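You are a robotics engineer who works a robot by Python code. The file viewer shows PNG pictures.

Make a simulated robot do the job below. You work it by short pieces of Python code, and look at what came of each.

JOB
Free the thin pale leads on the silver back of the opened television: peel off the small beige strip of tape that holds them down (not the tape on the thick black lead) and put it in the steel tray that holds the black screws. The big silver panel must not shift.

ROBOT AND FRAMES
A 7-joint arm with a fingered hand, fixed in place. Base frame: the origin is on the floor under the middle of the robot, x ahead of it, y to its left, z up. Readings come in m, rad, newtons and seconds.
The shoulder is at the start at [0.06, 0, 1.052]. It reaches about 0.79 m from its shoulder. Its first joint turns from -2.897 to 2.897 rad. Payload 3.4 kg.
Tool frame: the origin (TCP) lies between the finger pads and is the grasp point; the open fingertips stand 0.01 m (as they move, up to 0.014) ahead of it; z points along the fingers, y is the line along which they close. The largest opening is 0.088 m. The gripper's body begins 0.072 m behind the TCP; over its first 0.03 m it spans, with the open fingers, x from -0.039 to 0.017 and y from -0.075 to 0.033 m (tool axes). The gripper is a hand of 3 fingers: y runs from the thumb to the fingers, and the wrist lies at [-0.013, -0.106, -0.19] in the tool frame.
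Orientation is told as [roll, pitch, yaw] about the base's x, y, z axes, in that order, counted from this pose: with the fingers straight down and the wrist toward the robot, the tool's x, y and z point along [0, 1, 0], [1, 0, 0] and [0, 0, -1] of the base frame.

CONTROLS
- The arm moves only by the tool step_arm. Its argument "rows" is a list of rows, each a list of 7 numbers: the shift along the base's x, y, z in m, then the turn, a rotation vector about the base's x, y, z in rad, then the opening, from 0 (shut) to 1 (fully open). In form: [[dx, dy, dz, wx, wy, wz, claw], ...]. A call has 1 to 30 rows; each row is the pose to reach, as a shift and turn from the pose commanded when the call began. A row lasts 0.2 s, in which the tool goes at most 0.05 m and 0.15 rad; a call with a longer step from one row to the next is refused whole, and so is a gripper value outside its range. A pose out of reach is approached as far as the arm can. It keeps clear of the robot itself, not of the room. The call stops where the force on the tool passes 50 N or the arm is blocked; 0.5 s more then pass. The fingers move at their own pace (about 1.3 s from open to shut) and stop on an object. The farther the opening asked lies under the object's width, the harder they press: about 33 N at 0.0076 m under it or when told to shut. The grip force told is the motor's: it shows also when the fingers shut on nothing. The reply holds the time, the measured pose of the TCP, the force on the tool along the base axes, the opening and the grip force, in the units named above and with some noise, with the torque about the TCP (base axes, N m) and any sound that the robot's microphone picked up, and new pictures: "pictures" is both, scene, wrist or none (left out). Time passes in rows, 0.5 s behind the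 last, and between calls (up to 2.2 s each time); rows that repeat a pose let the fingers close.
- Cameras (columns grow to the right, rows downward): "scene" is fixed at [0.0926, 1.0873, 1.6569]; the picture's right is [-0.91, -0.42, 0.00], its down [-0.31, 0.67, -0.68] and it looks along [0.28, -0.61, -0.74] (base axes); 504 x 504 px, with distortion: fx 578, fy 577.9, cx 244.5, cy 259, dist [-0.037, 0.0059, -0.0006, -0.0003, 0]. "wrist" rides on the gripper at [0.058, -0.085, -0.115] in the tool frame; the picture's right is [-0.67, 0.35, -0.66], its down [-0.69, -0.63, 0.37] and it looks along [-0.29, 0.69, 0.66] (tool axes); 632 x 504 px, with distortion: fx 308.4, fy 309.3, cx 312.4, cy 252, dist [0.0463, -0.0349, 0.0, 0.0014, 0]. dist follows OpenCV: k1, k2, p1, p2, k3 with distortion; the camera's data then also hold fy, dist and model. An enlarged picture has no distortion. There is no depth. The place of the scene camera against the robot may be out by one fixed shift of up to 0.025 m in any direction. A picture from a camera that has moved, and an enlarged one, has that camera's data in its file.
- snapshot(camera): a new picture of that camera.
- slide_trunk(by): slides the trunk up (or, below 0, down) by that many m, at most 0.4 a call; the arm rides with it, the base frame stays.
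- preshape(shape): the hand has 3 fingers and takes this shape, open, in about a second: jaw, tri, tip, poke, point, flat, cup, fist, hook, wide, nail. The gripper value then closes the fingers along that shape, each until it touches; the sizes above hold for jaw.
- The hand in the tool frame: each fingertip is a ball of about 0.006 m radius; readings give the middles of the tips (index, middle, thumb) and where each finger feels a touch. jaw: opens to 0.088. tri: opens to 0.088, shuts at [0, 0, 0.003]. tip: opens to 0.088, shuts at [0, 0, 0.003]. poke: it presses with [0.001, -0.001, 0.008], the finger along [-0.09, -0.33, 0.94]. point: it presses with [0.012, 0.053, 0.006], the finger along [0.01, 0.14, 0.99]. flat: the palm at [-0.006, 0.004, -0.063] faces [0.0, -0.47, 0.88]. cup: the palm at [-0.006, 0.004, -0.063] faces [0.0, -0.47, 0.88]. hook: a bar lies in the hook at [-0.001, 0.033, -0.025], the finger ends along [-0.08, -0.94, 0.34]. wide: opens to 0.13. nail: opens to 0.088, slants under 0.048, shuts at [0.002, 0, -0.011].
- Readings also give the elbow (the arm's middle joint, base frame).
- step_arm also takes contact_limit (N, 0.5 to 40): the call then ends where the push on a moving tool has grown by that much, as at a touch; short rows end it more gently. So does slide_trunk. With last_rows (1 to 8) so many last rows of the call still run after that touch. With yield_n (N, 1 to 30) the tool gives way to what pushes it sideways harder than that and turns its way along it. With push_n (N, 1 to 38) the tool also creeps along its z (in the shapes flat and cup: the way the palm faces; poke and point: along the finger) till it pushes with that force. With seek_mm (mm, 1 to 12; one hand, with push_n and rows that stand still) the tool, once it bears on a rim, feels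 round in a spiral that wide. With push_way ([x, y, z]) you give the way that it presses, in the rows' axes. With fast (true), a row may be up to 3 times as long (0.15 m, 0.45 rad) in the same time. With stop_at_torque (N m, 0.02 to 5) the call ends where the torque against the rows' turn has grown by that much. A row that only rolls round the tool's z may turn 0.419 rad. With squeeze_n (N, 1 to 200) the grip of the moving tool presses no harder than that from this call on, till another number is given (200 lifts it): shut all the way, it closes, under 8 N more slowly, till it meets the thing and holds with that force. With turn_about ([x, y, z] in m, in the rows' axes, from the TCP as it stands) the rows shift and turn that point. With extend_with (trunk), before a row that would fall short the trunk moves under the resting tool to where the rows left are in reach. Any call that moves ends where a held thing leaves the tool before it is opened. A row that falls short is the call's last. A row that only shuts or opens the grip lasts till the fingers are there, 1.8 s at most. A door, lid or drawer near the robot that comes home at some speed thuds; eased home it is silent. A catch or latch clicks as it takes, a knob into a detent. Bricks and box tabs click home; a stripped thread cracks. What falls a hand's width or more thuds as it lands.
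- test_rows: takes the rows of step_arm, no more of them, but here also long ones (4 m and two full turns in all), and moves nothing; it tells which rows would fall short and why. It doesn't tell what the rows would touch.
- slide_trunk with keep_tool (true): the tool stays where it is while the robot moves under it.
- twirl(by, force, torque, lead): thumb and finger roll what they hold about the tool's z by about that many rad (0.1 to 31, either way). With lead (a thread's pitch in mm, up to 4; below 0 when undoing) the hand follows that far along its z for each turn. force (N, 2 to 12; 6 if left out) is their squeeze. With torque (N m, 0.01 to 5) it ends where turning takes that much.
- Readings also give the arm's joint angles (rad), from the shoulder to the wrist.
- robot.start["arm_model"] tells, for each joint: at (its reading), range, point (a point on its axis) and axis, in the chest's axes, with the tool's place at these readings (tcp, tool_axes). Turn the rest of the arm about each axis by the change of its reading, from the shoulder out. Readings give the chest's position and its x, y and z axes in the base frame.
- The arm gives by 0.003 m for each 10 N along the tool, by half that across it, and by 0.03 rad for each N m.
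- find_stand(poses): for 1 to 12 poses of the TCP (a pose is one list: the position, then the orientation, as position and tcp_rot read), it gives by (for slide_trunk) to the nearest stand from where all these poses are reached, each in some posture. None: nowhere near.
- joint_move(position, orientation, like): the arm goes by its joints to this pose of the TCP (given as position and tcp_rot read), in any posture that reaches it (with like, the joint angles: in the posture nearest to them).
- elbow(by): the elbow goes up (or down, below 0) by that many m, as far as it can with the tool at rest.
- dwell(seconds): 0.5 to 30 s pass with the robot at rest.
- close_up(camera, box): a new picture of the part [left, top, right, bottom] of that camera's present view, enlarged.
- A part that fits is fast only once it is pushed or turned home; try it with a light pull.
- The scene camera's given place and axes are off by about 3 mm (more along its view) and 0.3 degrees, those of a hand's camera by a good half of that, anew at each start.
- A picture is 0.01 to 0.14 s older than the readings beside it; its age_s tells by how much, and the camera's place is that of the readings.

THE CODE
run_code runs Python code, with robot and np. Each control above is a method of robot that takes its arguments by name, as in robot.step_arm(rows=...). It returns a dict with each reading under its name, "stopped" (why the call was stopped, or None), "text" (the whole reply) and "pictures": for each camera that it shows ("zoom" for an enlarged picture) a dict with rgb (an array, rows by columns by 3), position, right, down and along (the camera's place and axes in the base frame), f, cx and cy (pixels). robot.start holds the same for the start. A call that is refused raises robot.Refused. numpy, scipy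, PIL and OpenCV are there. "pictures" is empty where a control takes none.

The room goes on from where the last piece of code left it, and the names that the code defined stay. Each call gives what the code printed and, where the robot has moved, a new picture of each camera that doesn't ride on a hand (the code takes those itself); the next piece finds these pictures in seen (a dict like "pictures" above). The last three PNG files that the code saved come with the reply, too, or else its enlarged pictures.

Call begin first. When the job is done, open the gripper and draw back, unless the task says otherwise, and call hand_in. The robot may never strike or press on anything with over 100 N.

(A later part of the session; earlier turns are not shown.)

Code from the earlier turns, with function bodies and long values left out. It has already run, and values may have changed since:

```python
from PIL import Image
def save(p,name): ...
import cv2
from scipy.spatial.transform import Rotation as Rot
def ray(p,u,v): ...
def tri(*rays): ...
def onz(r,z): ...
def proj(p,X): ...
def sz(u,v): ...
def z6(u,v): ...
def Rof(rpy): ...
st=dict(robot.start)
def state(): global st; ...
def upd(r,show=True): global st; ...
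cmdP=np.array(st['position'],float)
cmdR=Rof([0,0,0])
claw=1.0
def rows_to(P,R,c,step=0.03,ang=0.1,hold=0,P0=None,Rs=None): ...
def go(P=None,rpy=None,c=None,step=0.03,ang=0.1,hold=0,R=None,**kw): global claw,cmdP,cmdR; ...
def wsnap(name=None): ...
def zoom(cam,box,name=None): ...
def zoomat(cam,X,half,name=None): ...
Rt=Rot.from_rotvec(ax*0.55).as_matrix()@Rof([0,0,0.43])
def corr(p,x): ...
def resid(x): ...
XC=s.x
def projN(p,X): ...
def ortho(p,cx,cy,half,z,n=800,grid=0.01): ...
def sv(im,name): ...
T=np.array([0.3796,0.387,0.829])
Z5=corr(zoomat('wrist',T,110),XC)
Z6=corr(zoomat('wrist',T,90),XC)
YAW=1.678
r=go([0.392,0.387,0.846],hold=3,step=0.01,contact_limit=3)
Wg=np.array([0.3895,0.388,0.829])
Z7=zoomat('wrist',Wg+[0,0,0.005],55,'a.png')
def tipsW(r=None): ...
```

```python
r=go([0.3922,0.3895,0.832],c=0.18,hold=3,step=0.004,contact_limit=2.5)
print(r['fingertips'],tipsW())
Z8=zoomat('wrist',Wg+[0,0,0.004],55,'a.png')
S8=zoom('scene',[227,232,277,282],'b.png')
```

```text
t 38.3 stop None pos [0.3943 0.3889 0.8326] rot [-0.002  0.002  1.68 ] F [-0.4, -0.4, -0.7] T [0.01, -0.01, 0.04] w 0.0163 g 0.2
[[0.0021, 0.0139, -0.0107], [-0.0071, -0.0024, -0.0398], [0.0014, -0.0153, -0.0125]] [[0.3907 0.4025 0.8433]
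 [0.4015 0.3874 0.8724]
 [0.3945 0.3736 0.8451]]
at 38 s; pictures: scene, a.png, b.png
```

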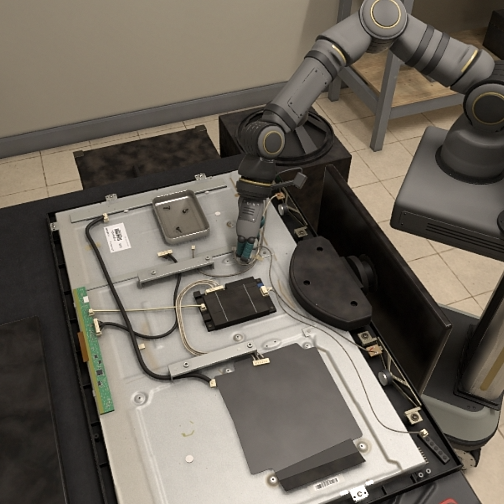

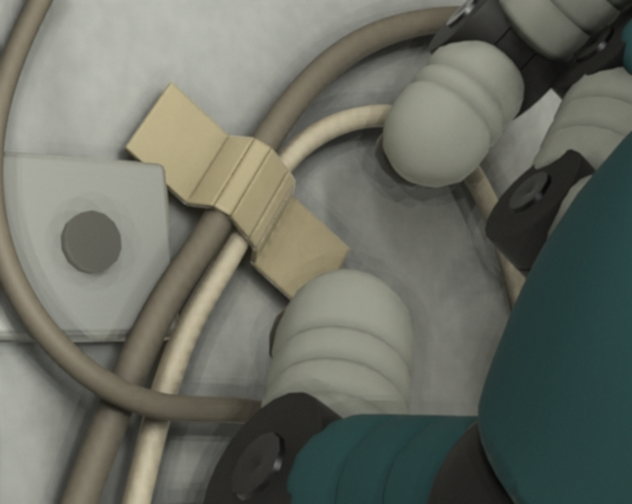

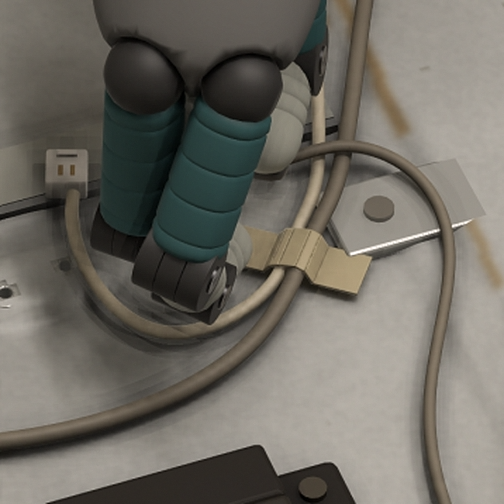

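```python
p=Z8
zt=st['position'][2]+0.0112
print(' idx',onz(ray(p,436,135),zt),' thumb',onz(ray(p,345,337),zt))
for k,q in dict(A=(349,248),C=(171,84),D=(126,149),A2=(294,197),B2=(251,262)).items(): print(' ',k,onz(ray(p,*q),0.829))
print(tri(ray(Z7,181,105),ray(Z8,171,84)),tri(ray(Z7,347,258),ray(Z8,349,248)))
def rel(d=(0,0,0),rv=(0,0,0),c=None,n=1,hold=0,show=True,**kw):
    global claw,cmdP,cmdR
    c=claw if c is None else c
    d=np.array(d,float);rv=np.array(rv,float)
    rows=[[float(x) for x in list(d*(i+1)/n)+list(rv*(i+1)/n)+[c]] for i in range(n)]
    rows+=[rows[-1]]*hold
    r=robot.step_arm(rows=rows,**kw); upd(r,show); claw=c
    cmdP=np.array(r['position'],float); cmdR=Rof(r['tcp_rot'])
    ex=[l for l in r['text'].split('\n') if not l.startswith(('time','position','tcp_rot','contact_force','torque','width','grasp_force','shape','joint','elbow','trunk','chest'))]
    if show: print('   ',' | '.join(ex))
    return r
```

```text
idx [0.3892 0.4025 0.8438]  thumb [0.3928 0.3755 0.8438]
  A [0.3942 0.3951 0.829 ]
  C [0.3665 0.3918 0.829 ]
  D [0.3676 0.382  0.829 ]
  A2 [0.3853 0.3941 0.829 ]
  B2 [0.3857 0.3839 0.829 ]
(array([0.3666, 0.391 , 0.83  ]), [0.0002948496664915802, 0.00029484966649159924]) (array([0.3931, 0.3922, 0.8324]), [0.000313032124980443, 0.0003130321249805353])
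at 38 s; pictures: none, as the robot has not moved
```

```python
r=rel([-0.0003,0.0003,-0.012],n=12,contact_limit=2.5)
r=upd(robot.dwell(seconds=0.6)); print(r['text'])
Z9=zoomat('wrist',Wg+[0,0,0.004],45,'a.png')
S9=zoom('scene',[227,232,277,282],'b.png')
```

```text
t 41.1 stop stopped in row 11: the force on the tool changed by as much as was asked; the commanded pose now lies on the row's line, as far along as the tool got pos [0.3938 0.3895 0.8254] rot [-0.002  0.002  1.68 ] F [-0.6, -0.4, 2.1] T [0.0, 0.01, 0.01] w 0.0161 g 0.3
    fingertips: [[0.0023, 0.014, -0.0096], [-0.0071, -0.0024, -0.0398], [0.0014, -0.0153, -0.0125]] | touch: [[0.0055, 0.0106, -0.0046], -, -] | stopped in row 11: the force on the tool changed by as much as was asked; the commanded pose now lies on the row's line, as far along as the tool got
t 41.7 stop None pos [0.3938 0.3896 0.8254] rot [-0.002  0.002  1.68 ] F [-0.4, 0.4, 1.3] T [0.01, 0.05, 0.01] w 0.0161 g 0.1
time: 41.7
position: [0.3938, 0.3896, 0.8254]
tcp_rot: [-0.002, 0.002, 1.68]
contact_force: [-0.4, 0.4, 1.3]
mean force: [-0.3, -0.32, 1.39]
torque: [0.01, 0.05, 0.01]
width: 0.0161
grasp_force: 0.1
shape: nail
fingertips: [[0.0023, 0.014, -0.0096], [-0.0071, -0.0024, -0.0398], [0.0014, -0.0153, -0.0125]]
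touch: [[0.005, 0.0103, -0.0029], -, -]
joint angles: [0.01, 1.122, 0.997, 1.541, -0.529, 0.527, -0.792]
elbow: [0.3009, 0.0259, 1.1491]
trunk travel left (down, up): [-0.526, 0.064]
chest position: [0.0001, 0.0005, 1.0511]
chest axes: [[1.0, 0.0, 0.0001], [0.0, 1.0, -0.0009], [-0.0001, 0.0009, 1.0]]
at 42 s; pictures: scene, a.png, b.png
```

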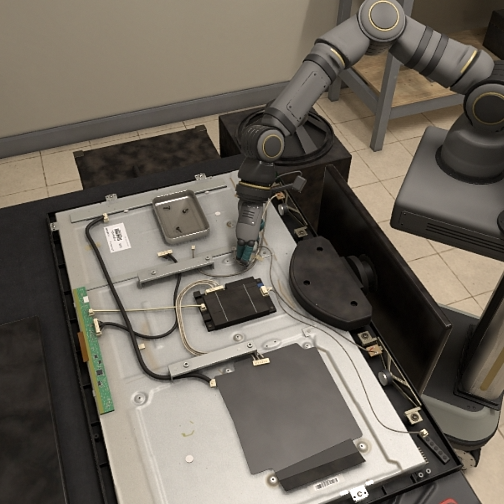

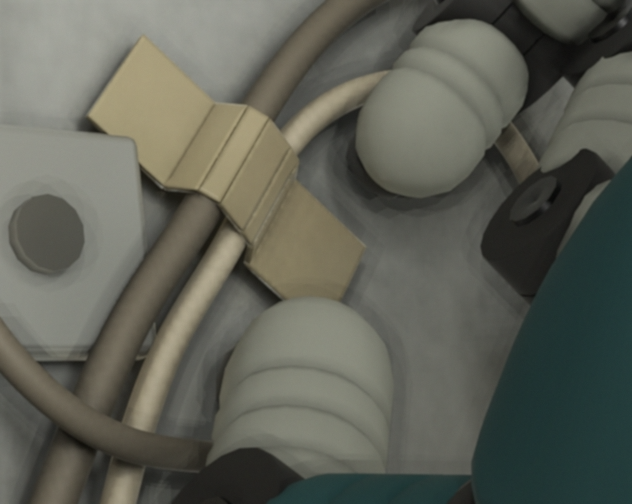

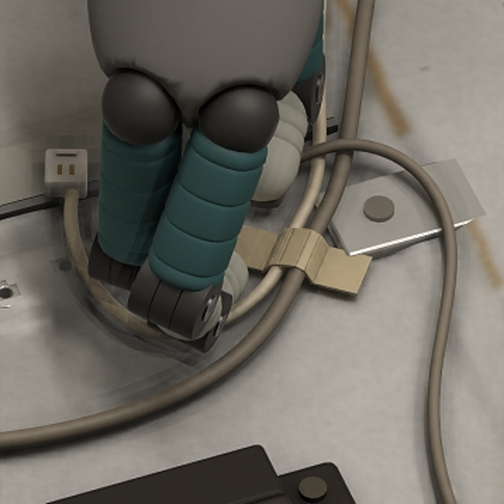

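```python
r=rel(n=1,hold=5,push_n=3)
Z9=zoomat('wrist',Wg+[0,0,0.004],45,'a.png')
```

```text
t 43.2 stop None pos [0.3936 0.3895 0.8253] rot [-0.002  0.     1.68 ] F [-1.1, -0.1, 2.5] T [0.0, 0.04, 0.02] w 0.0166 g 0.1
    mean force: [0.07, -0.29, 2.8] | fingertips: [[0.0023, 0.014, -0.0096], [-0.0071, -0.0024, -0.0398], [0.0014, -0.0153, -0.0125]] | touch: [[0.0047, 0.0118, -0.0043], -, -]
at 43 s; pictures: scene, a.png
```

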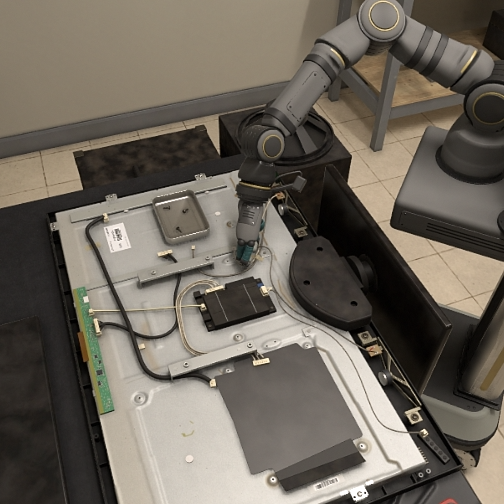

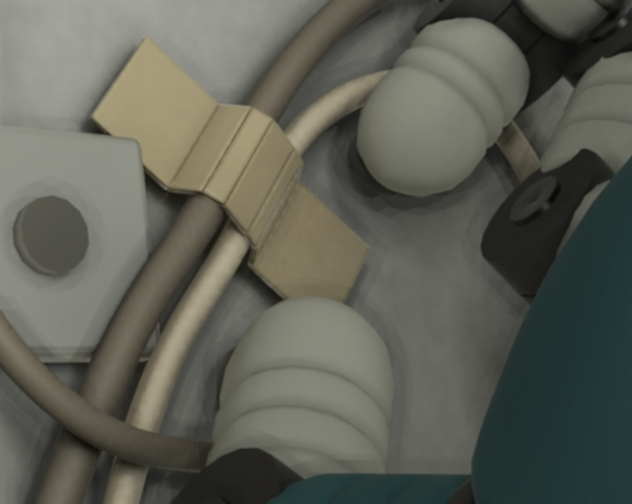

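```python
axT=np.array([np.cos(0.107),np.sin(0.107),0])
r=rel([0,0,0.003],n=1,hold=1)
r=rel([0,0,0],axT*0.05,c=0.11,n=2,hold=2,turn_about=[0,0,0.003])
r=rel([0,0,-0.005],n=8,contact_limit=2)
r=rel(n=1,hold=4,push_n=3)
Z9=zoomat('wrist',Wg+[0,0,0.004],45,'a.png')
S9=zoom('scene',[227,232,277,282],'b.png')
```

```text
t 43.9 stop None pos [0.394  0.3901 0.8275] rot [-0.002  0.002  1.68 ] F [-0.5, -0.1, 0.0] T [-0.01, -0.01, 0.0] w 0.017 g 0.0
    fingertips: [[0.0018, 0.016, -0.0103], [-0.0071, -0.0024, -0.0398], [0.0014, -0.0153, -0.0125]]
t 45.7 stop None pos [0.3946 0.3894 0.827 ] rot [ 0.001 -0.045  1.678] F [0.7, 0.2, -0.1] T [0.0, -0.01, 0.05] w 0.0093 g 0.0
    mean force: [0.2, -0.21, 0.16] | fingertips: [[0.002, 0.0103, -0.0107], [-0.0071, -0.0024, -0.0398], [0.0026, -0.0112, -0.0123]]
t 47.3 stop stopped in row 5: the force on the tool changed by as much as was asked; the commanded pose now lies on the row's line, as far along as the tool got pos [0.3923 0.3885 0.8254] rot [ 0.001 -0.045  1.678] F [0.0, 0.9, 1.3] T [-0.04, 0.02, 0.0] w 0.0102 g 0.1
    fingertips: [[0.002, 0.0103, -0.0107], [-0.0071, -0.0024, -0.0398], [0.002, -0.0109, -0.0109]] | touch: [-, -, [0.0023, -0.0111, -0.0044]] | stopped in row 5: the force on the tool changed by as much as was asked; the commanded pose now lies on the row's line, as far along as the tool got
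t 48.5 stop None pos [0.3936 0.3896 0.8241] rot [ 0.001 -0.045  1.678] F [0.4, -0.9, 4.5] T [-0.07, 0.03, -0.03] w 0.0108 g 0.1
    mean force: [0.07, -0.15, 2.21] | fingertips: [[0.002, 0.0103, -0.0107], [-0.0071, -0.0024, -0.0398], [0.0015, -0.0119, -0.0128]] | touch: [-, -, [0.0015, -0.0106, -0.005]]
at 49 s; pictures: scene, a.png, b.png
```

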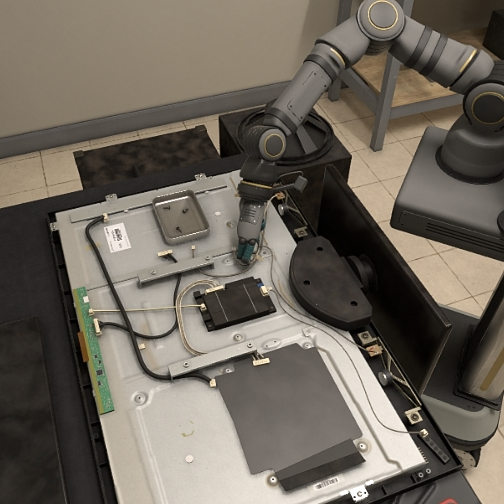

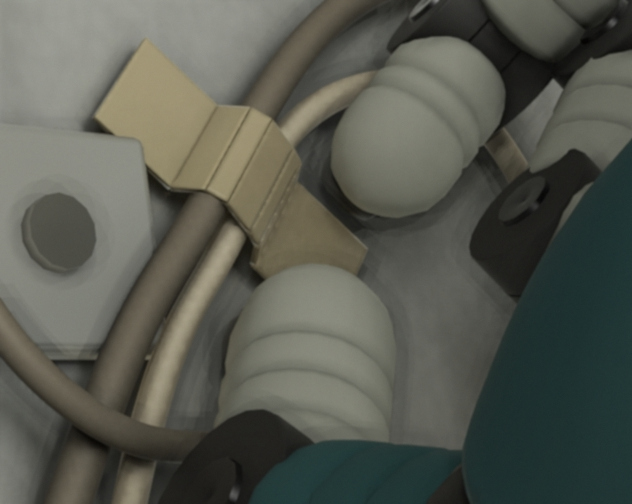

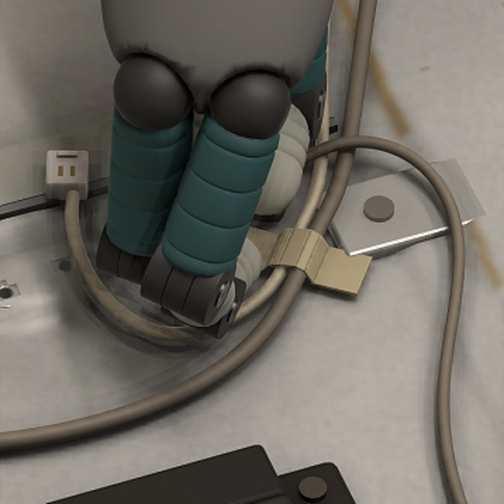

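```python
r=rel([0,0,0],-axT*0.022,n=2,hold=5,turn_about=[0,0,0.004],push_n=3)
r=upd(robot.dwell(seconds=0.5)); print(r.get('touch'),r.get('mean force'))
Z9=zoomat('wrist',Wg+[0,0,0.004],45,'a.png')
```

```text
t 50.2 stop None pos [0.3933 0.3893 0.8242] rot [ 0.001 -0.023  1.679] F [-0.3, 1.1, 1.8] T [-0.01, -0.01, -0.03] w 0.0107 g 0.0
    mean force: [-0.1, 0.0, 3.23] | fingertips: [[0.002, 0.0103, -0.0107], [-0.0071, -0.0024, -0.0398], [0.0015, -0.0119, -0.0128]] | touch: [-, -, [0.0008, -0.0103, -0.0052]]
t 50.8 stop None pos [0.3932 0.3894 0.8242] rot [ 0.001 -0.023  1.679] F [0.9, -0.1, 3.0] T [-0.04, -0.01, -0.02] w 0.0108 g 0.1
[None, None, [0.0013, -0.0093, -0.0054]] [0.14, 0.7, 2.87]
at 51 s; pictures: scene, a.png
```

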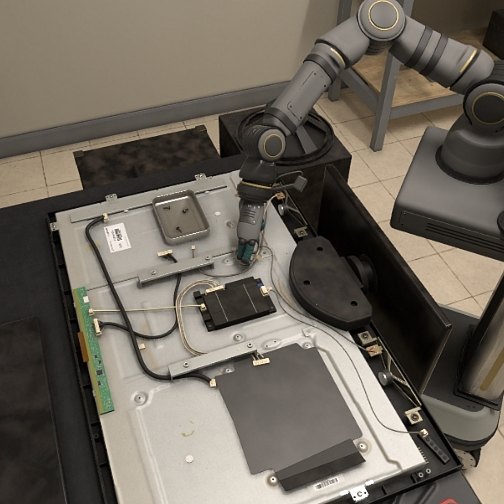

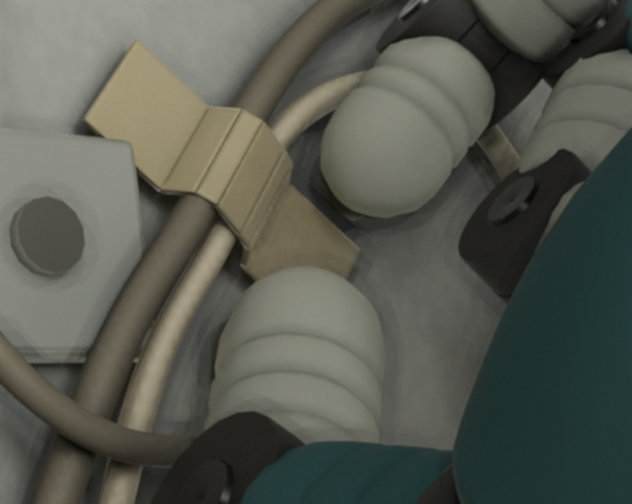

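```python
r=rel([0,0,0],-axT*0.015,n=2,hold=5,turn_about=[0,0,0.004],push_n=3)
r=upd(robot.dwell(seconds=0.5)); print(r.get('touch'),r.get('mean force'))
```

```text
t 52.4 stop None pos [0.3935 0.3897 0.8244] rot [-0.002 -0.014  1.676] F [0.3, 0.3, 2.8] T [-0.02, -0.01, 0.03] w 0.0109 g 0.1
    mean force: [0.44, 0.2, 3.06] | fingertips: [[0.002, 0.0103, -0.0107], [-0.0071, -0.0024, -0.0398], [0.0023, -0.0122, -0.0107]] | touch: [-, -, [0.0004, -0.0093, -0.0044]]
t 52.9 stop None pos [0.3935 0.3897 0.8245] rot [ 0.    -0.014  1.676] F [-0.8, 0.2, 2.8] T [-0.03, 0.01, -0.02] w 0.0105 g 0.1
[None, None, [-0.0003, -0.0094, -0.0045]] [0.08, -0.74, 2.65]
at 53 s; pictures: scene
```

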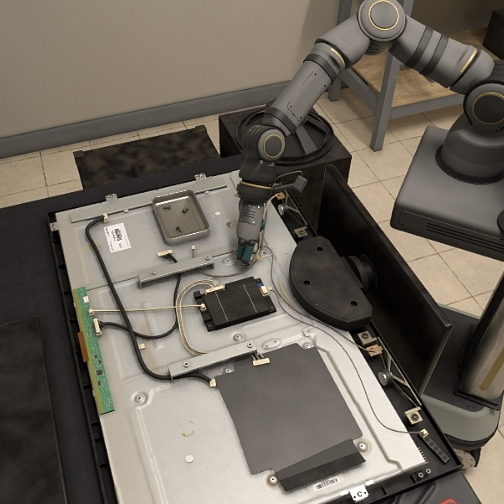

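```python
r=rel([0,0,0],-axT*0.016,n=2,hold=5,turn_about=[0,0,0.004],push_n=3.5)
r=upd(robot.dwell(seconds=0.5)); print(r.get('touch'),r.get('mean force'))
Z9=zoomat('wrist',Wg+[0,0,0.004],45,'a.png')
```

```text
t 54.4 stop None pos [0.3922 0.3893 0.8246] rot [0.005 0.    1.677] F [-0.2, 0.1, 3.3] T [-0.01, 0.03, 0.0] w 0.0099 g 0.1
    mean force: [-0.17, 0.44, 3.15] | fingertips: [[0.0027, 0.0112, -0.0107], [-0.0071, -0.0024, -0.0398], [0.0023, -0.0122, -0.0107]] | touch: [[0.006, 0.0066, -0.005], -, [0.0001, -0.0084, -0.0046]]
t 54.9 stop None pos [0.3923 0.3894 0.8247] rot [0.005 0.    1.677] F [-0.4, 0.3, 2.8] T [0.05, 0.04, 0.02] w 0.0097 g 0.1
[[0.0062, 0.007, -0.0056], None, None] [0.33, 0.72, 3.75]
at 55 s; pictures: scene, a.png
```

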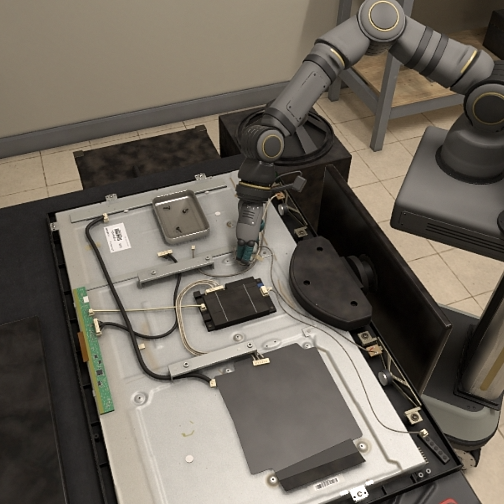

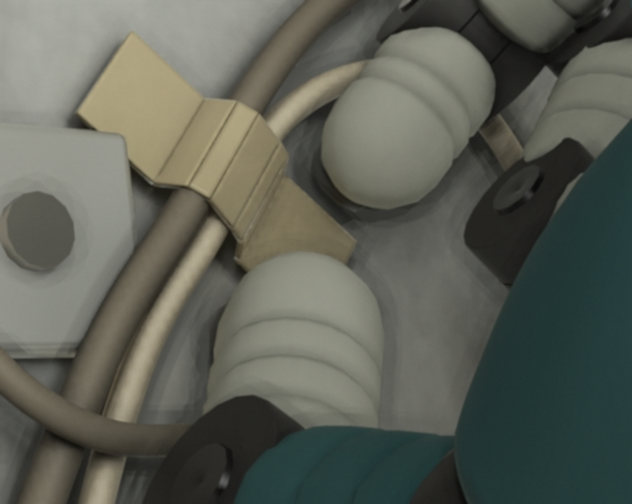

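```python
r=rel(c=0.0,n=1,hold=5,push_n=3,squeeze_n=5)
Z9=zoomat('wrist',Wg+[0,0,0.004],45,'a.png')
S9=zoom('scene',[227,232,277,282],'b.png')
```

```text
t 56.4 stop stopped in row 3: the held thing left the tool; the commanded pose is now the measured one pos [0.3944 0.3906 0.8247] rot [0.007 0.002 1.678] F [-0.5, 2.1, 0.8] T [0.0, 0.0, -0.02] w 0.0002 g 5.1
    mean force: [0.89, 3.45, 2.29] | fingertips: [[0.0032, 0.006, -0.0108], [-0.0067, -0.0028, -0.0458], [0.0021, -0.0042, -0.0139]] | touch: [[0.0026, 0.0021, -0.0053], -, -] | stopped in row 3: the held thing left the tool; the commanded pose is now the measured one
at 56 s; pictures: scene, a.png, b.png
```

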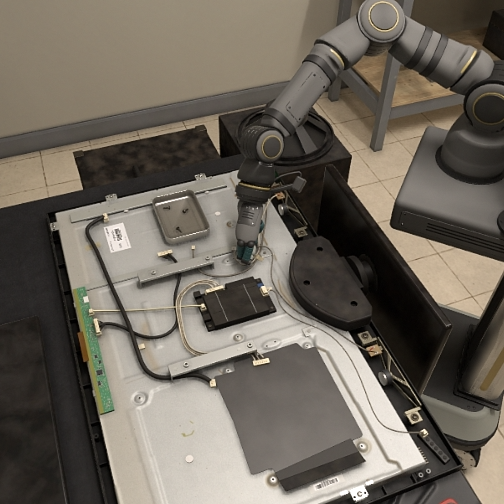

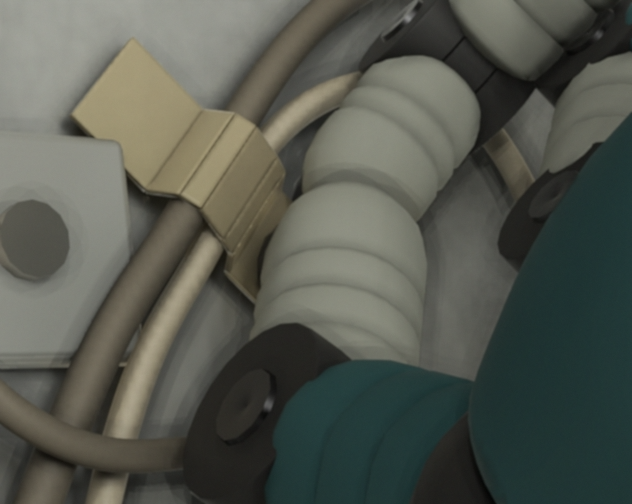

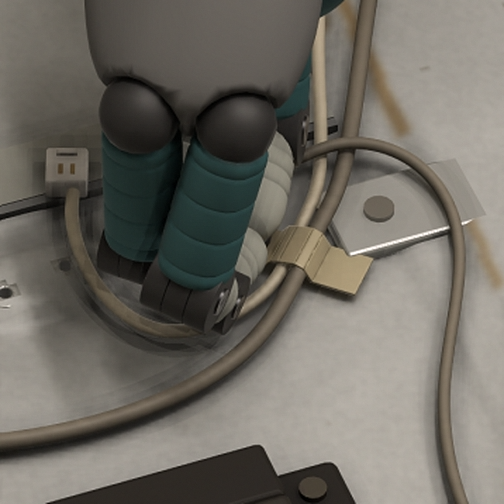

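```python
r=rel([0,0,0.001],c=0.12,n=1,hold=3)
r=rel([0,0,0.02],n=4,hold=2)
Z10=zoomat('wrist',T+[0.003,0,0.002],35,'a.png')
S10=zoom('scene',[236,237,276,277],'b.png')
sv(ortho(Z10,0.382,0.387,0.025,0.829,grid=0.005),'c.png')
```

```text
t 57.4 stop None pos [0.3937 0.3893 0.8256] rot [0.005 0.002 1.678] F [-0.1, -0.1, 0.3] T [-0.03, 0.03, 0.01] w 0.0111 g 0.1
    mean force: [0.06, 0.14, 0.67] | fingertips: [[0.0019, 0.0119, -0.0096], [-0.007, -0.0029, -0.04], [0.0016, -0.0119, -0.0117]]
t 58.8 stop None pos [0.3937 0.3905 0.8456] rot [0.005 0.    1.678] F [-0.5, 0.9, 0.0] T [0.0, -0.02, -0.03] w 0.0112 g 0.1
    mean force: [0.12, 0.11, 0.48] | fingertips: [[0.0019, 0.0119, -0.0096], [-0.0071, -0.0035, -0.0392], [0.0016, -0.0119, -0.0117]]
at 59 s; pictures: scene, a.png, b.png, c.png
```

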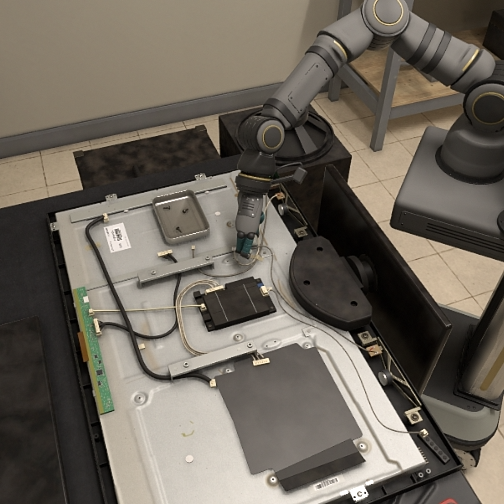

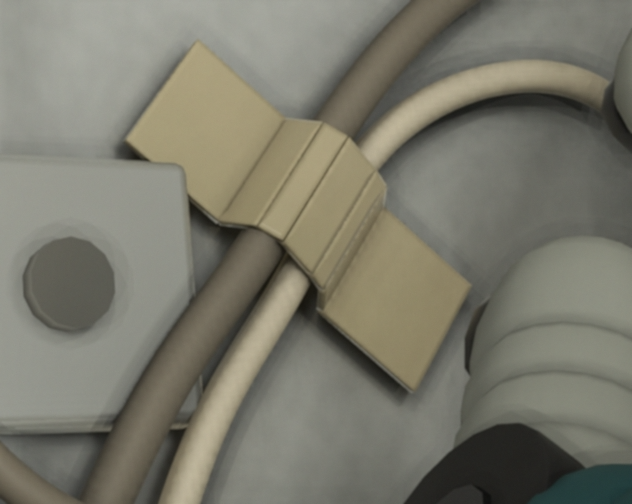

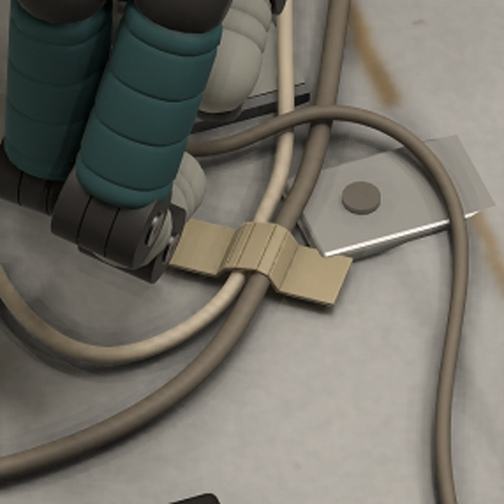

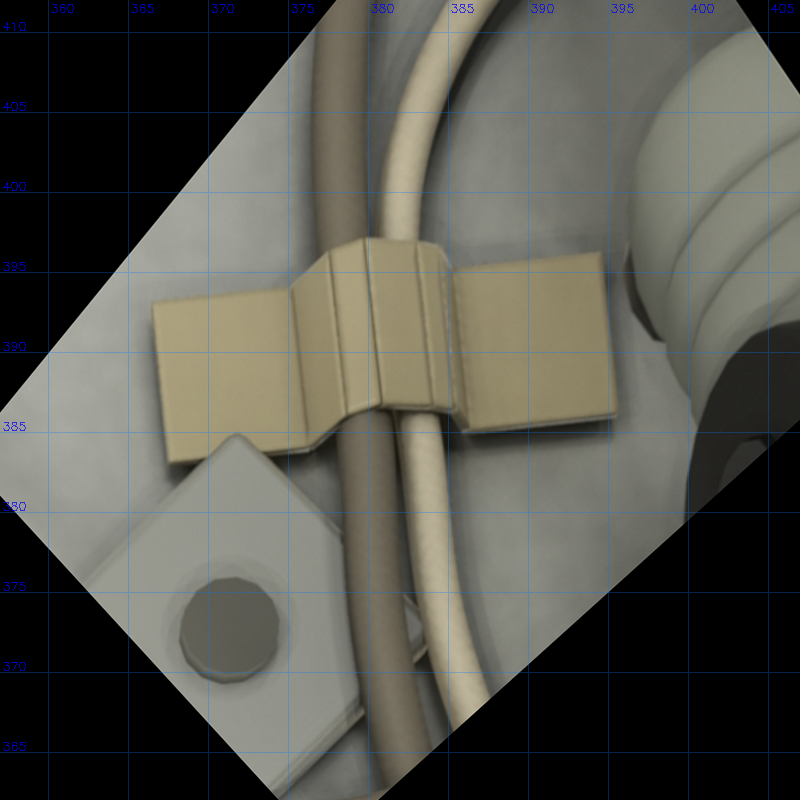

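```python
def delta(P): return np.array(P)-np.array(st['position'])
r=rel(delta([0.3935,0.3897,0.828]),axT*0.02,n=4,hold=2)
r=rel([0,0,-0.005],n=8,contact_limit=2)
r=rel(n=1,hold=5,push_n=5)
r=rel(c=0.08,n=1,hold=6,push_n=5,squeeze_n=6)
Z9=zoomat('wrist',Wg+[0,0,0.004],45,'a.png')
```

```text
t 60.0 stop None pos [0.3914 0.3892 0.8274] rot [ 0.002 -0.015  1.678] F [-0.6, 1.1, -0.5] T [-0.01, -0.03, 0.02] w 0.0112 g 0.1
    mean force: [0.25, -0.18, -0.17] | fingertips: [[0.0019, 0.0119, -0.0096], [-0.0071, -0.0035, -0.0392], [0.0016, -0.0119, -0.0117]]
t 62.2 stop stopped in row 8: the force on the tool changed by as much as was asked; the commanded pose now lies on the row's line, as far along as the tool got pos [0.394  0.3885 0.8259] rot [ 0.002 -0.015  1.678] F [1.0, 0.5, 0.6] T [0.01, -0.01, 0.01] w 0.0109 g 0.1
    fingertips: [[0.0035, 0.0126, -0.01], [-0.0071, -0.0035, -0.0392], [0.0015, -0.0129, -0.0105]] | touch: [[0.0058, 0.0075, -0.0035], -, -] | stopped in row 8: the force on the tool changed by as much as was asked; the commanded pose now lies on the row's line, as far along as the tool got
t 64.0 stop None pos [0.3925 0.3896 0.8253] rot [ 0.    -0.016  1.678] F [-0.4, 1.2, 6.3] T [0.01, 0.1, 0.01] w 0.0107 g 0.0
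    mean force: [-0.04, 0.27, 4.51] | fingertips: [[0.0022, 0.0115, -0.0109], [-0.0071, -0.0035, -0.0392], [0.0025, -0.0118, -0.0126]] | touch: [[0.0058, 0.0074, -0.0054], -, [0.0012, -0.011, -0.0051]]
t 65.5 stop stopped in row 5: the held thing left the tool; the commanded pose is now the measured one pos [0.3923 0.3897 0.8255] rot [ 0.002 -0.016  1.678] F [0.8, -0.7, 4.0] T [-0.05, 0.0, 0.01] w 0.0068 g 0.0
    mean force: [0.75, -0.23, 2.77] | fingertips: [[0.0033, 0.0099, -0.0102], [-0.0071, -0.0035, -0.0392], [0.0027, -0.0097, -0.0113]] | touch: [[0.0062, 0.0068, -0.0042], -, [0.0003, -0.0067, -0.0047]] | stopped in row 5: the held thing left the tool; the commanded pose is now the measured one
at 66 s; pictures: scene, a.png
```

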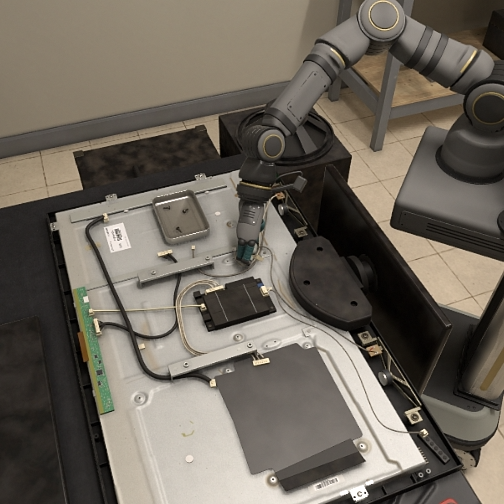

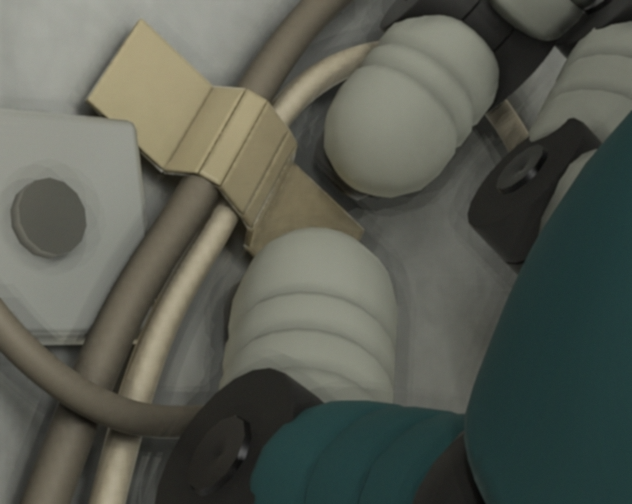

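```python
r=rel([0,0,0],axT*0.012,n=1,hold=5,push_n=6,turn_about=[0,0,0.004])
r=rel(c=0.035,n=1,hold=6,push_n=6,squeeze_n=6)
Z9=zoomat('wrist',Wg+[0,0,0.004],45,'a.png')
```

```text
t 67.4 stop None pos [0.393  0.3895 0.8254] rot [ 0.003 -0.025  1.677] F [0.1, 0.5, 6.6] T [0.0, 0.02, -0.04] w 0.0071 g 0.1
    mean force: [-0.32, 0.37, 6.75] | fingertips: [[0.0018, 0.0106, -0.01], [-0.0071, -0.0035, -0.0392], [0.002, -0.011, -0.0113]] | touch: [[0.0048, 0.0071, -0.0039], -, [0.0001, -0.0073, -0.0038]]
t 69.8 stop None pos [0.392  0.3902 0.8226] rot [ 0.001 -0.025  1.677] F [1.2, -1.4, 7.0] T [-0.03, 0.05, 0.02] w 0.0032 g 0.5
    mean force: [0.71, -1.43, 5.35] | fingertips: [[0.0024, 0.0045, -0.0119], [-0.0079, -0.0027, -0.0422], [0.0029, -0.0062, -0.0133]] | touch: [[0.0062, 0.005, -0.0073], -, [0.0026, -0.006, -0.007]]
at 70 s; pictures: scene, a.png
```

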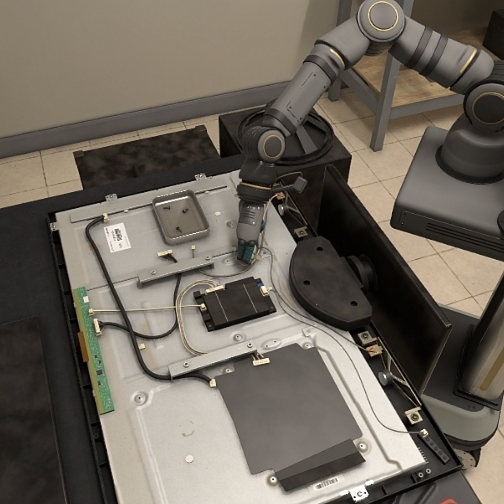

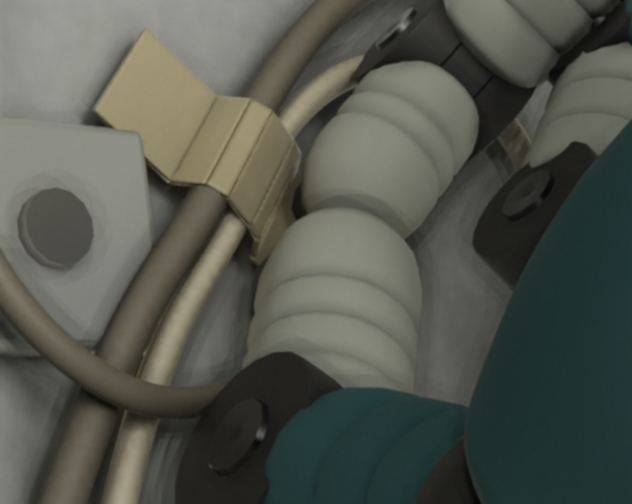

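```python
Z11=zoomat('wrist',np.array([0.385,0.39,0.831]),22,'a.png')
S11=zoom('scene',[238,240,270,272],'b.png')
```

```text
at 70 s; pictures: a.png, b.png
```

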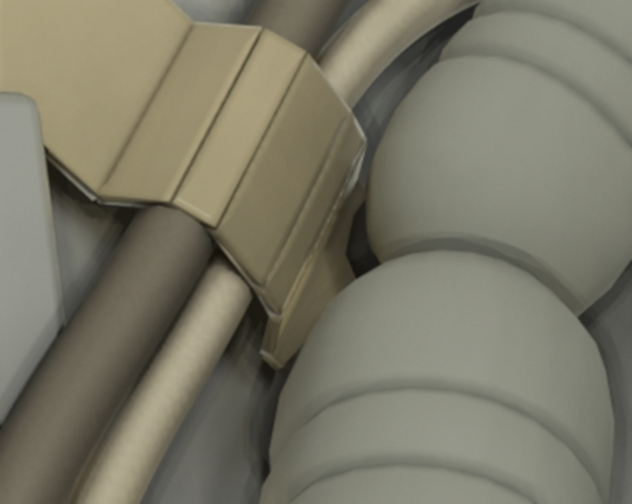

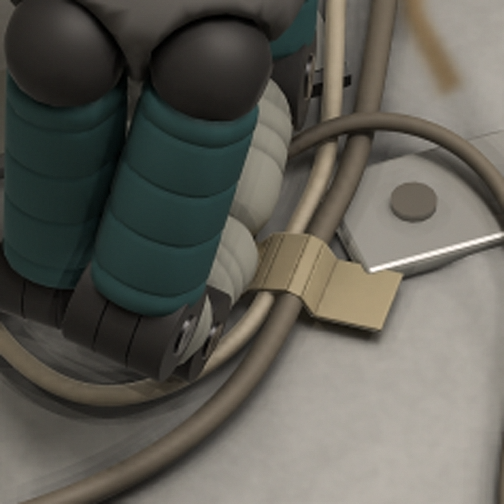

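```python
r=rel([0,0,0.004],n=2,hold=1)
r=rel([0,0,0.01],c=0.12,n=2,hold=2)
Z10=zoomat('wrist',T+[0.003,0,0.002],35,'a.png')
r=rel([0,0,0.1],n=5)
r=go([0.40,0.45,1.05],R=Rt,hold=2)
P=np.array(st['position'])
ims=[]
base=robot.snapshot(camera='scene')['pictures']['scene']
u,v=proj(base,P+Rt@[0,0,-0.010])
for i,(c,sq) in enumerate([(0.12,6),(0.08,6),(0.04,6),(0.0,6),(0.1,200),(0.06,200),(0.02,200),(0.1,200),(0.05,200)]):
    r=rel(c=c,hold=4,squeeze_n=sq,show=False); print(c,sq,r['width'],r['grasp_force'],r['fingertips'][0],r['fingertips'][2],r['position'])
    z=zoom('scene',[u-18-3,v-18,u+18-3,v+18]); ims.append(z['rgb'][130:400].copy())
    cv2.putText(ims[-1],'%g %g'%(c,sq),(5,20),0,0.7,(255,255,0),2)
sv(np.vstack([np.hstack(ims[i*3:i*3+3]) for i in range(3)]).astype('uint8'),'b.png'); print(z['f'])
```

```text
t 71.2 stop stopped in row 3: the held thing left the tool; the commanded pose is now the measured one pos [0.3939 0.391  0.8266] rot [ 0.004 -0.026  1.678] F [-0.3, -0.5, 0.7] T [0.01, 0.01, 0.02] w 0.0032 g 0.1
    fingertips: [[0.0034, 0.0083, -0.0102], [-0.0067, -0.0036, -0.039], [0.0019, -0.0086, -0.012]] | touch: [[0.0057, 0.0035, -0.005], -, -] | stopped in row 3: the held thing left the tool; the commanded pose is now the measured one
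t 72.0 stop None pos [0.3931 0.3897 0.835 ] rot [ 0.004 -0.026  1.678] F [-0.3, 0.3, 0.0] T [0.03, 0.0, -0.03] w 0.0104 g 0.0
    mean force: [-0.51, 0.09, 0.1] | fingertips: [[0.0023, 0.0115, -0.01], [-0.0067, -0.0036, -0.039], [0.0019, -0.012, -0.0109]]
t 73.6 stop None pos [0.3921 0.3907 0.9356] rot [ 0.004 -0.026  1.678] F [0.0, -0.6, 0.0] T [-0.02, 0.02, 0.02] w 0.0105 g 0.1
    fingertips: [[0.0023, 0.0115, -0.01], [-0.0067, -0.0036, -0.039], [0.0019, -0.012, -0.0109]]
t 77.0 stop None pos [0.3996 0.4494 1.0478] rot [ 0.553 -0.001  0.426] F [-0.1, -0.6, -0.3] T [-0.03, -0.01, -0.03] w 0.0105 g 0.1
0.12 6 0.0105 0.1 [0.0023, 0.0115, -0.01] [0.0019, -0.012, -0.0109] [0.3995, 0.4495, 1.0476]
0.08 6 0.007 0.0 [0.0038, 0.0091, -0.0104] [0.0014, -0.0101, -0.0122] [0.3995, 0.4494, 1.0476]
0.04 6 0.0029 0.0 [0.0032, 0.0076, -0.0096] [0.0012, -0.0085, -0.0106] [0.3995, 0.4494, 1.0476]
0.0 6 0.0 5.8 [0.0033, 0.0039, -0.0093] [0.0021, -0.0043, -0.0123] [0.3995, 0.4495, 1.0476]
0.1 200 0.0083 0.0 [0.0021, 0.0111, -0.0097] [0.0022, -0.0112, -0.0116] [0.3995, 0.4494, 1.0476]
0.06 200 0.0055 0.1 [0.0029, 0.0098, -0.0095] [0.0023, -0.009, -0.0114] [0.3995, 0.4494, 1.0476]
0.02 200 0.0021 0.1 [0.0026, 0.0075, -0.011] [0.0026, -0.0069, -0.0117] [0.3995, 0.4495, 1.0476]
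0.1 200 0.0084 0.0 [0.0019, 0.0097, -0.0108] [0.0018, -0.0112, -0.0118] [0.3995, 0.4494, 1.0476]
0.05 200 0.0047 0.0 [0.0036, 0.0074, -0.0117] [0.002, -0.0086, -0.012] [0.3995, 0.4494, 1.0476]
8069.7
at 89 s; pictures: scene, a.png, b.png
```

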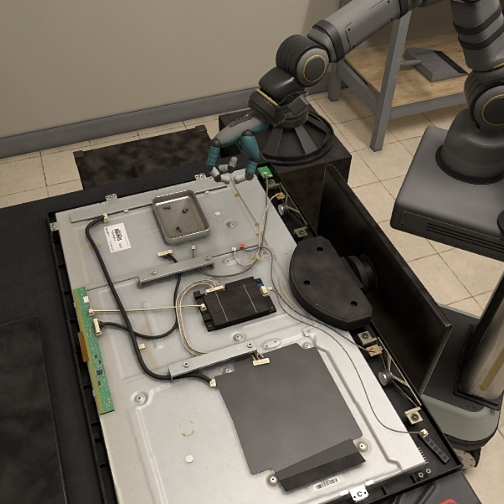

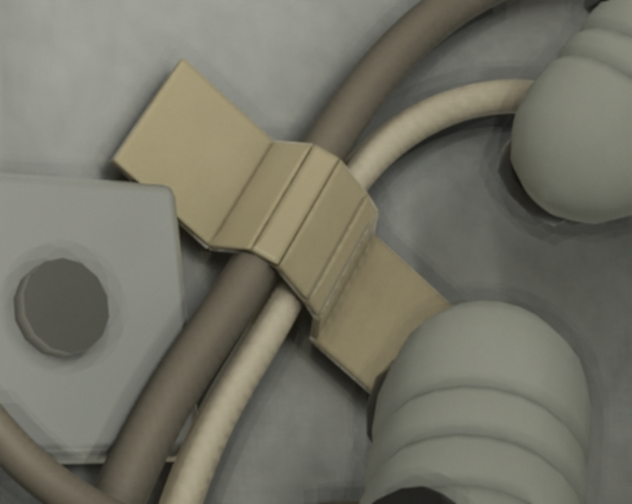

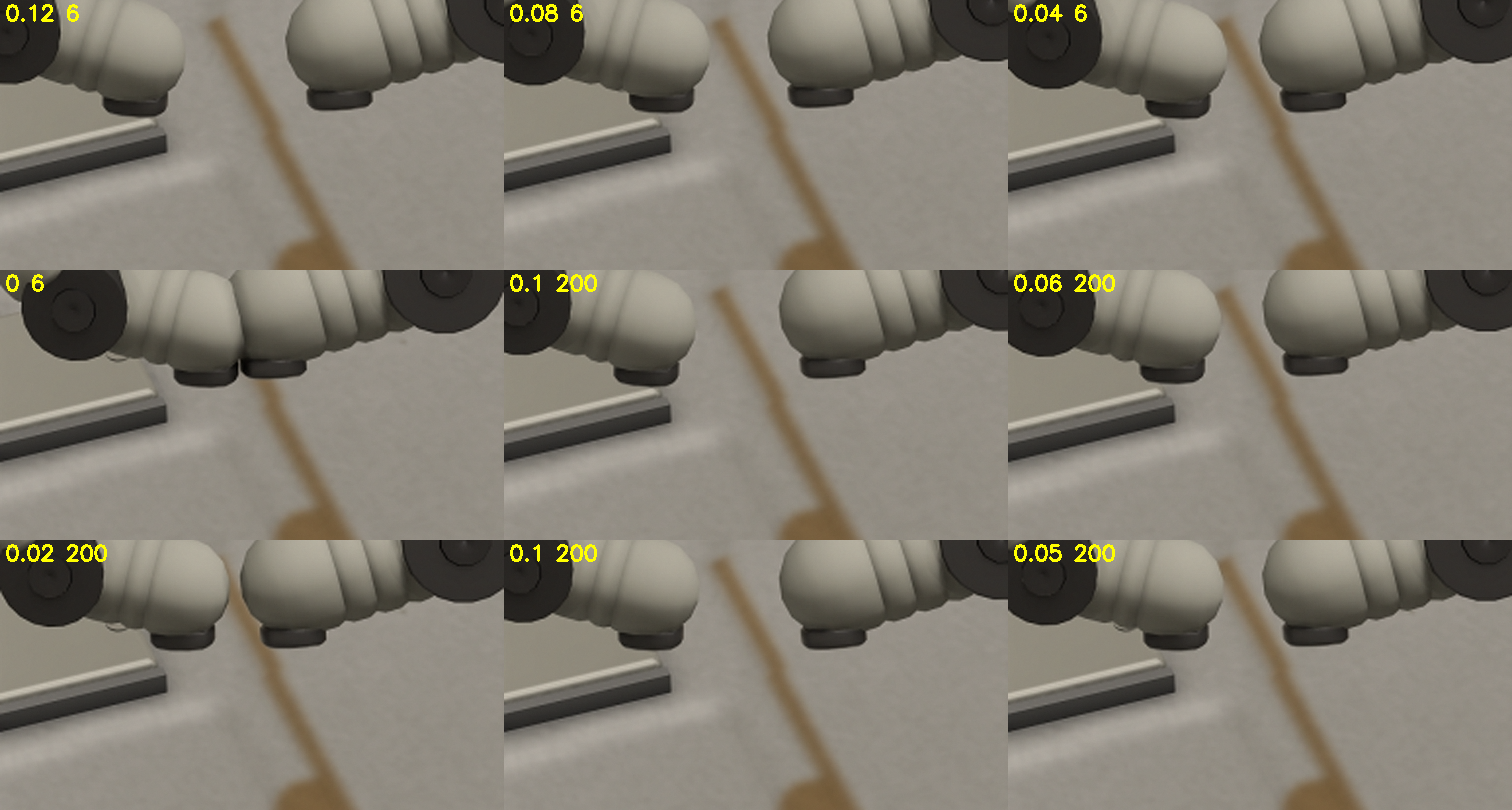

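```python
YAW=1.65
Rg=Rot.from_rotvec(axT*0.025).as_matrix()@Rof([0,0,YAW])
r=rel(c=0.12,hold=1,show=False)
r=go([0.392,0.39,0.93],R=Rg,hold=1)
r=go([0.3915,0.3897,0.85],R=Rg,hold=2,step=0.02)
r=go([0.3915,0.3897,0.832],R=Rg,hold=3,step=0.005,contact_limit=3)
Z12=zoomat('wrist',Wg+[0,0,0.004],45,'a.png')
sv(ortho(Z12,0.386,0.389,0.025,0.829,grid=0.005),'b.png')
print(tipsW())
```

```text
t 92.9 stop None pos [0.3937 0.3902 0.9307] rot [-0.002 -0.02   1.652] F [1.0, 0.4, 0.2] T [0.0, -0.02, -0.01] w 0.0098 g 0.0
t 94.4 stop None pos [0.3932 0.3898 0.8503] rot [ 0.   -0.02  1.65] F [0.1, 0.0, 0.4] T [0.03, -0.01, -0.04] w 0.0098 g 0.0
t 96.0 stop None pos [0.392  0.3895 0.8336] rot [ 0.   -0.02  1.65] F [0.0, -0.8, -0.6] T [-0.01, 0.0, -0.02] w 0.0098 g 0.0
[[0.389  0.4005 0.8439]
 [0.3993 0.3858 0.8733]
 [0.3912 0.3772 0.8455]]
at 96 s; pictures: scene, a.png, b.png
```

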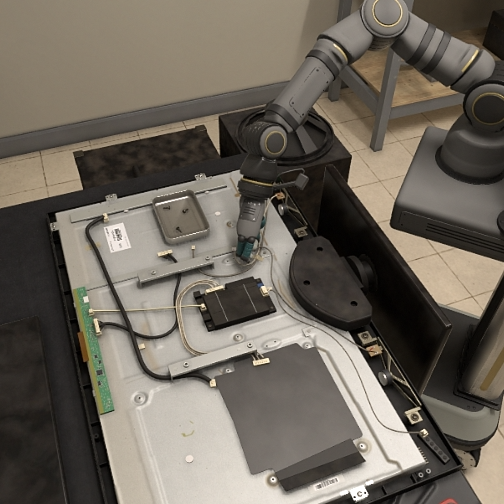

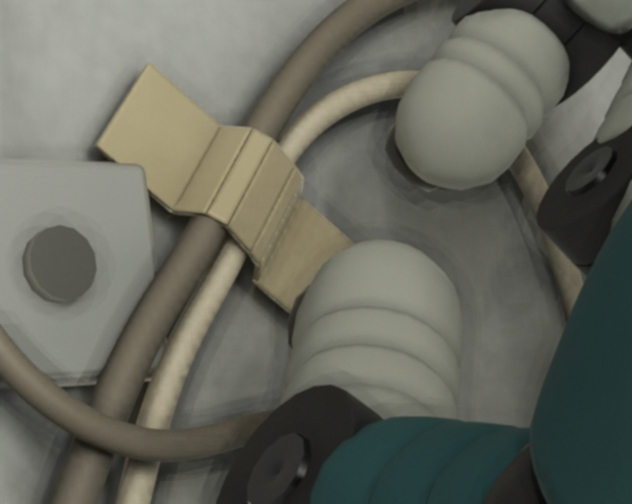

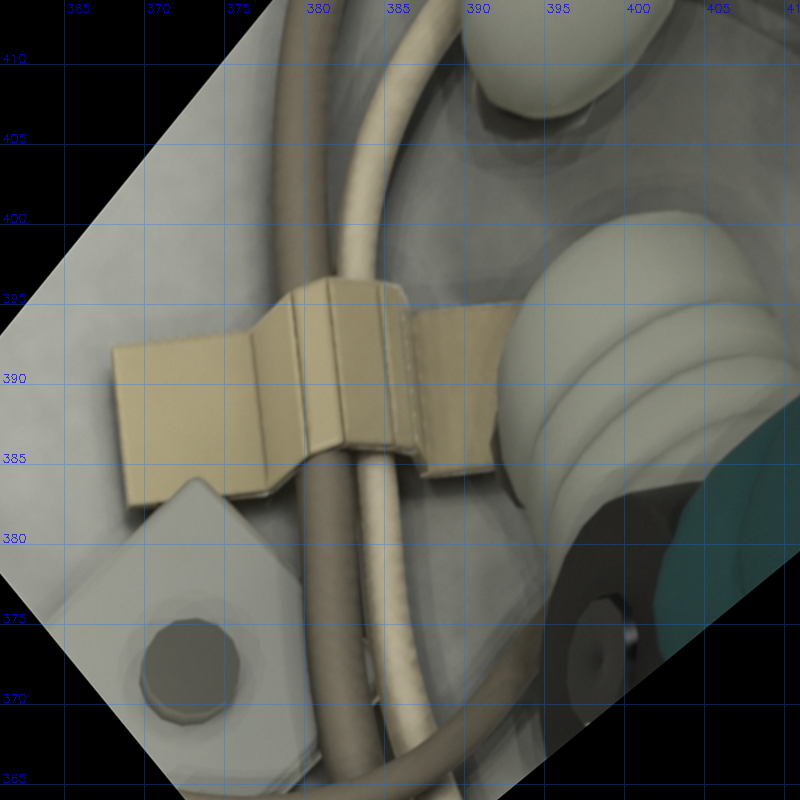

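```python
r=rel([-0.002,-0.0005,-0.0055],n=4,hold=3,contact_limit=2)
Z12=zoomat('wrist',Wg+[0,0,0.004],45,'a.png')
sv(ortho(Z12,0.386,0.389,0.02,0.829,grid=0.005),'b.png')
S11=zoom('scene',[234,238,270,274],'c.png')
```

```text
t 97.6 stop None pos [0.3908 0.39   0.8284] rot [ 0.   -0.02  1.65] F [0.5, -0.1, -0.7] T [0.01, -0.01, -0.01] w 0.0098 g 0.1
    mean force: [-0.06, 0.24, -0.08] | fingertips: [[0.0021, 0.0114, -0.0101], [-0.007, -0.0035, -0.0398], [0.0018, -0.012, -0.0121]]
at 98 s; pictures: scene, a.png, b.png, c.png
```

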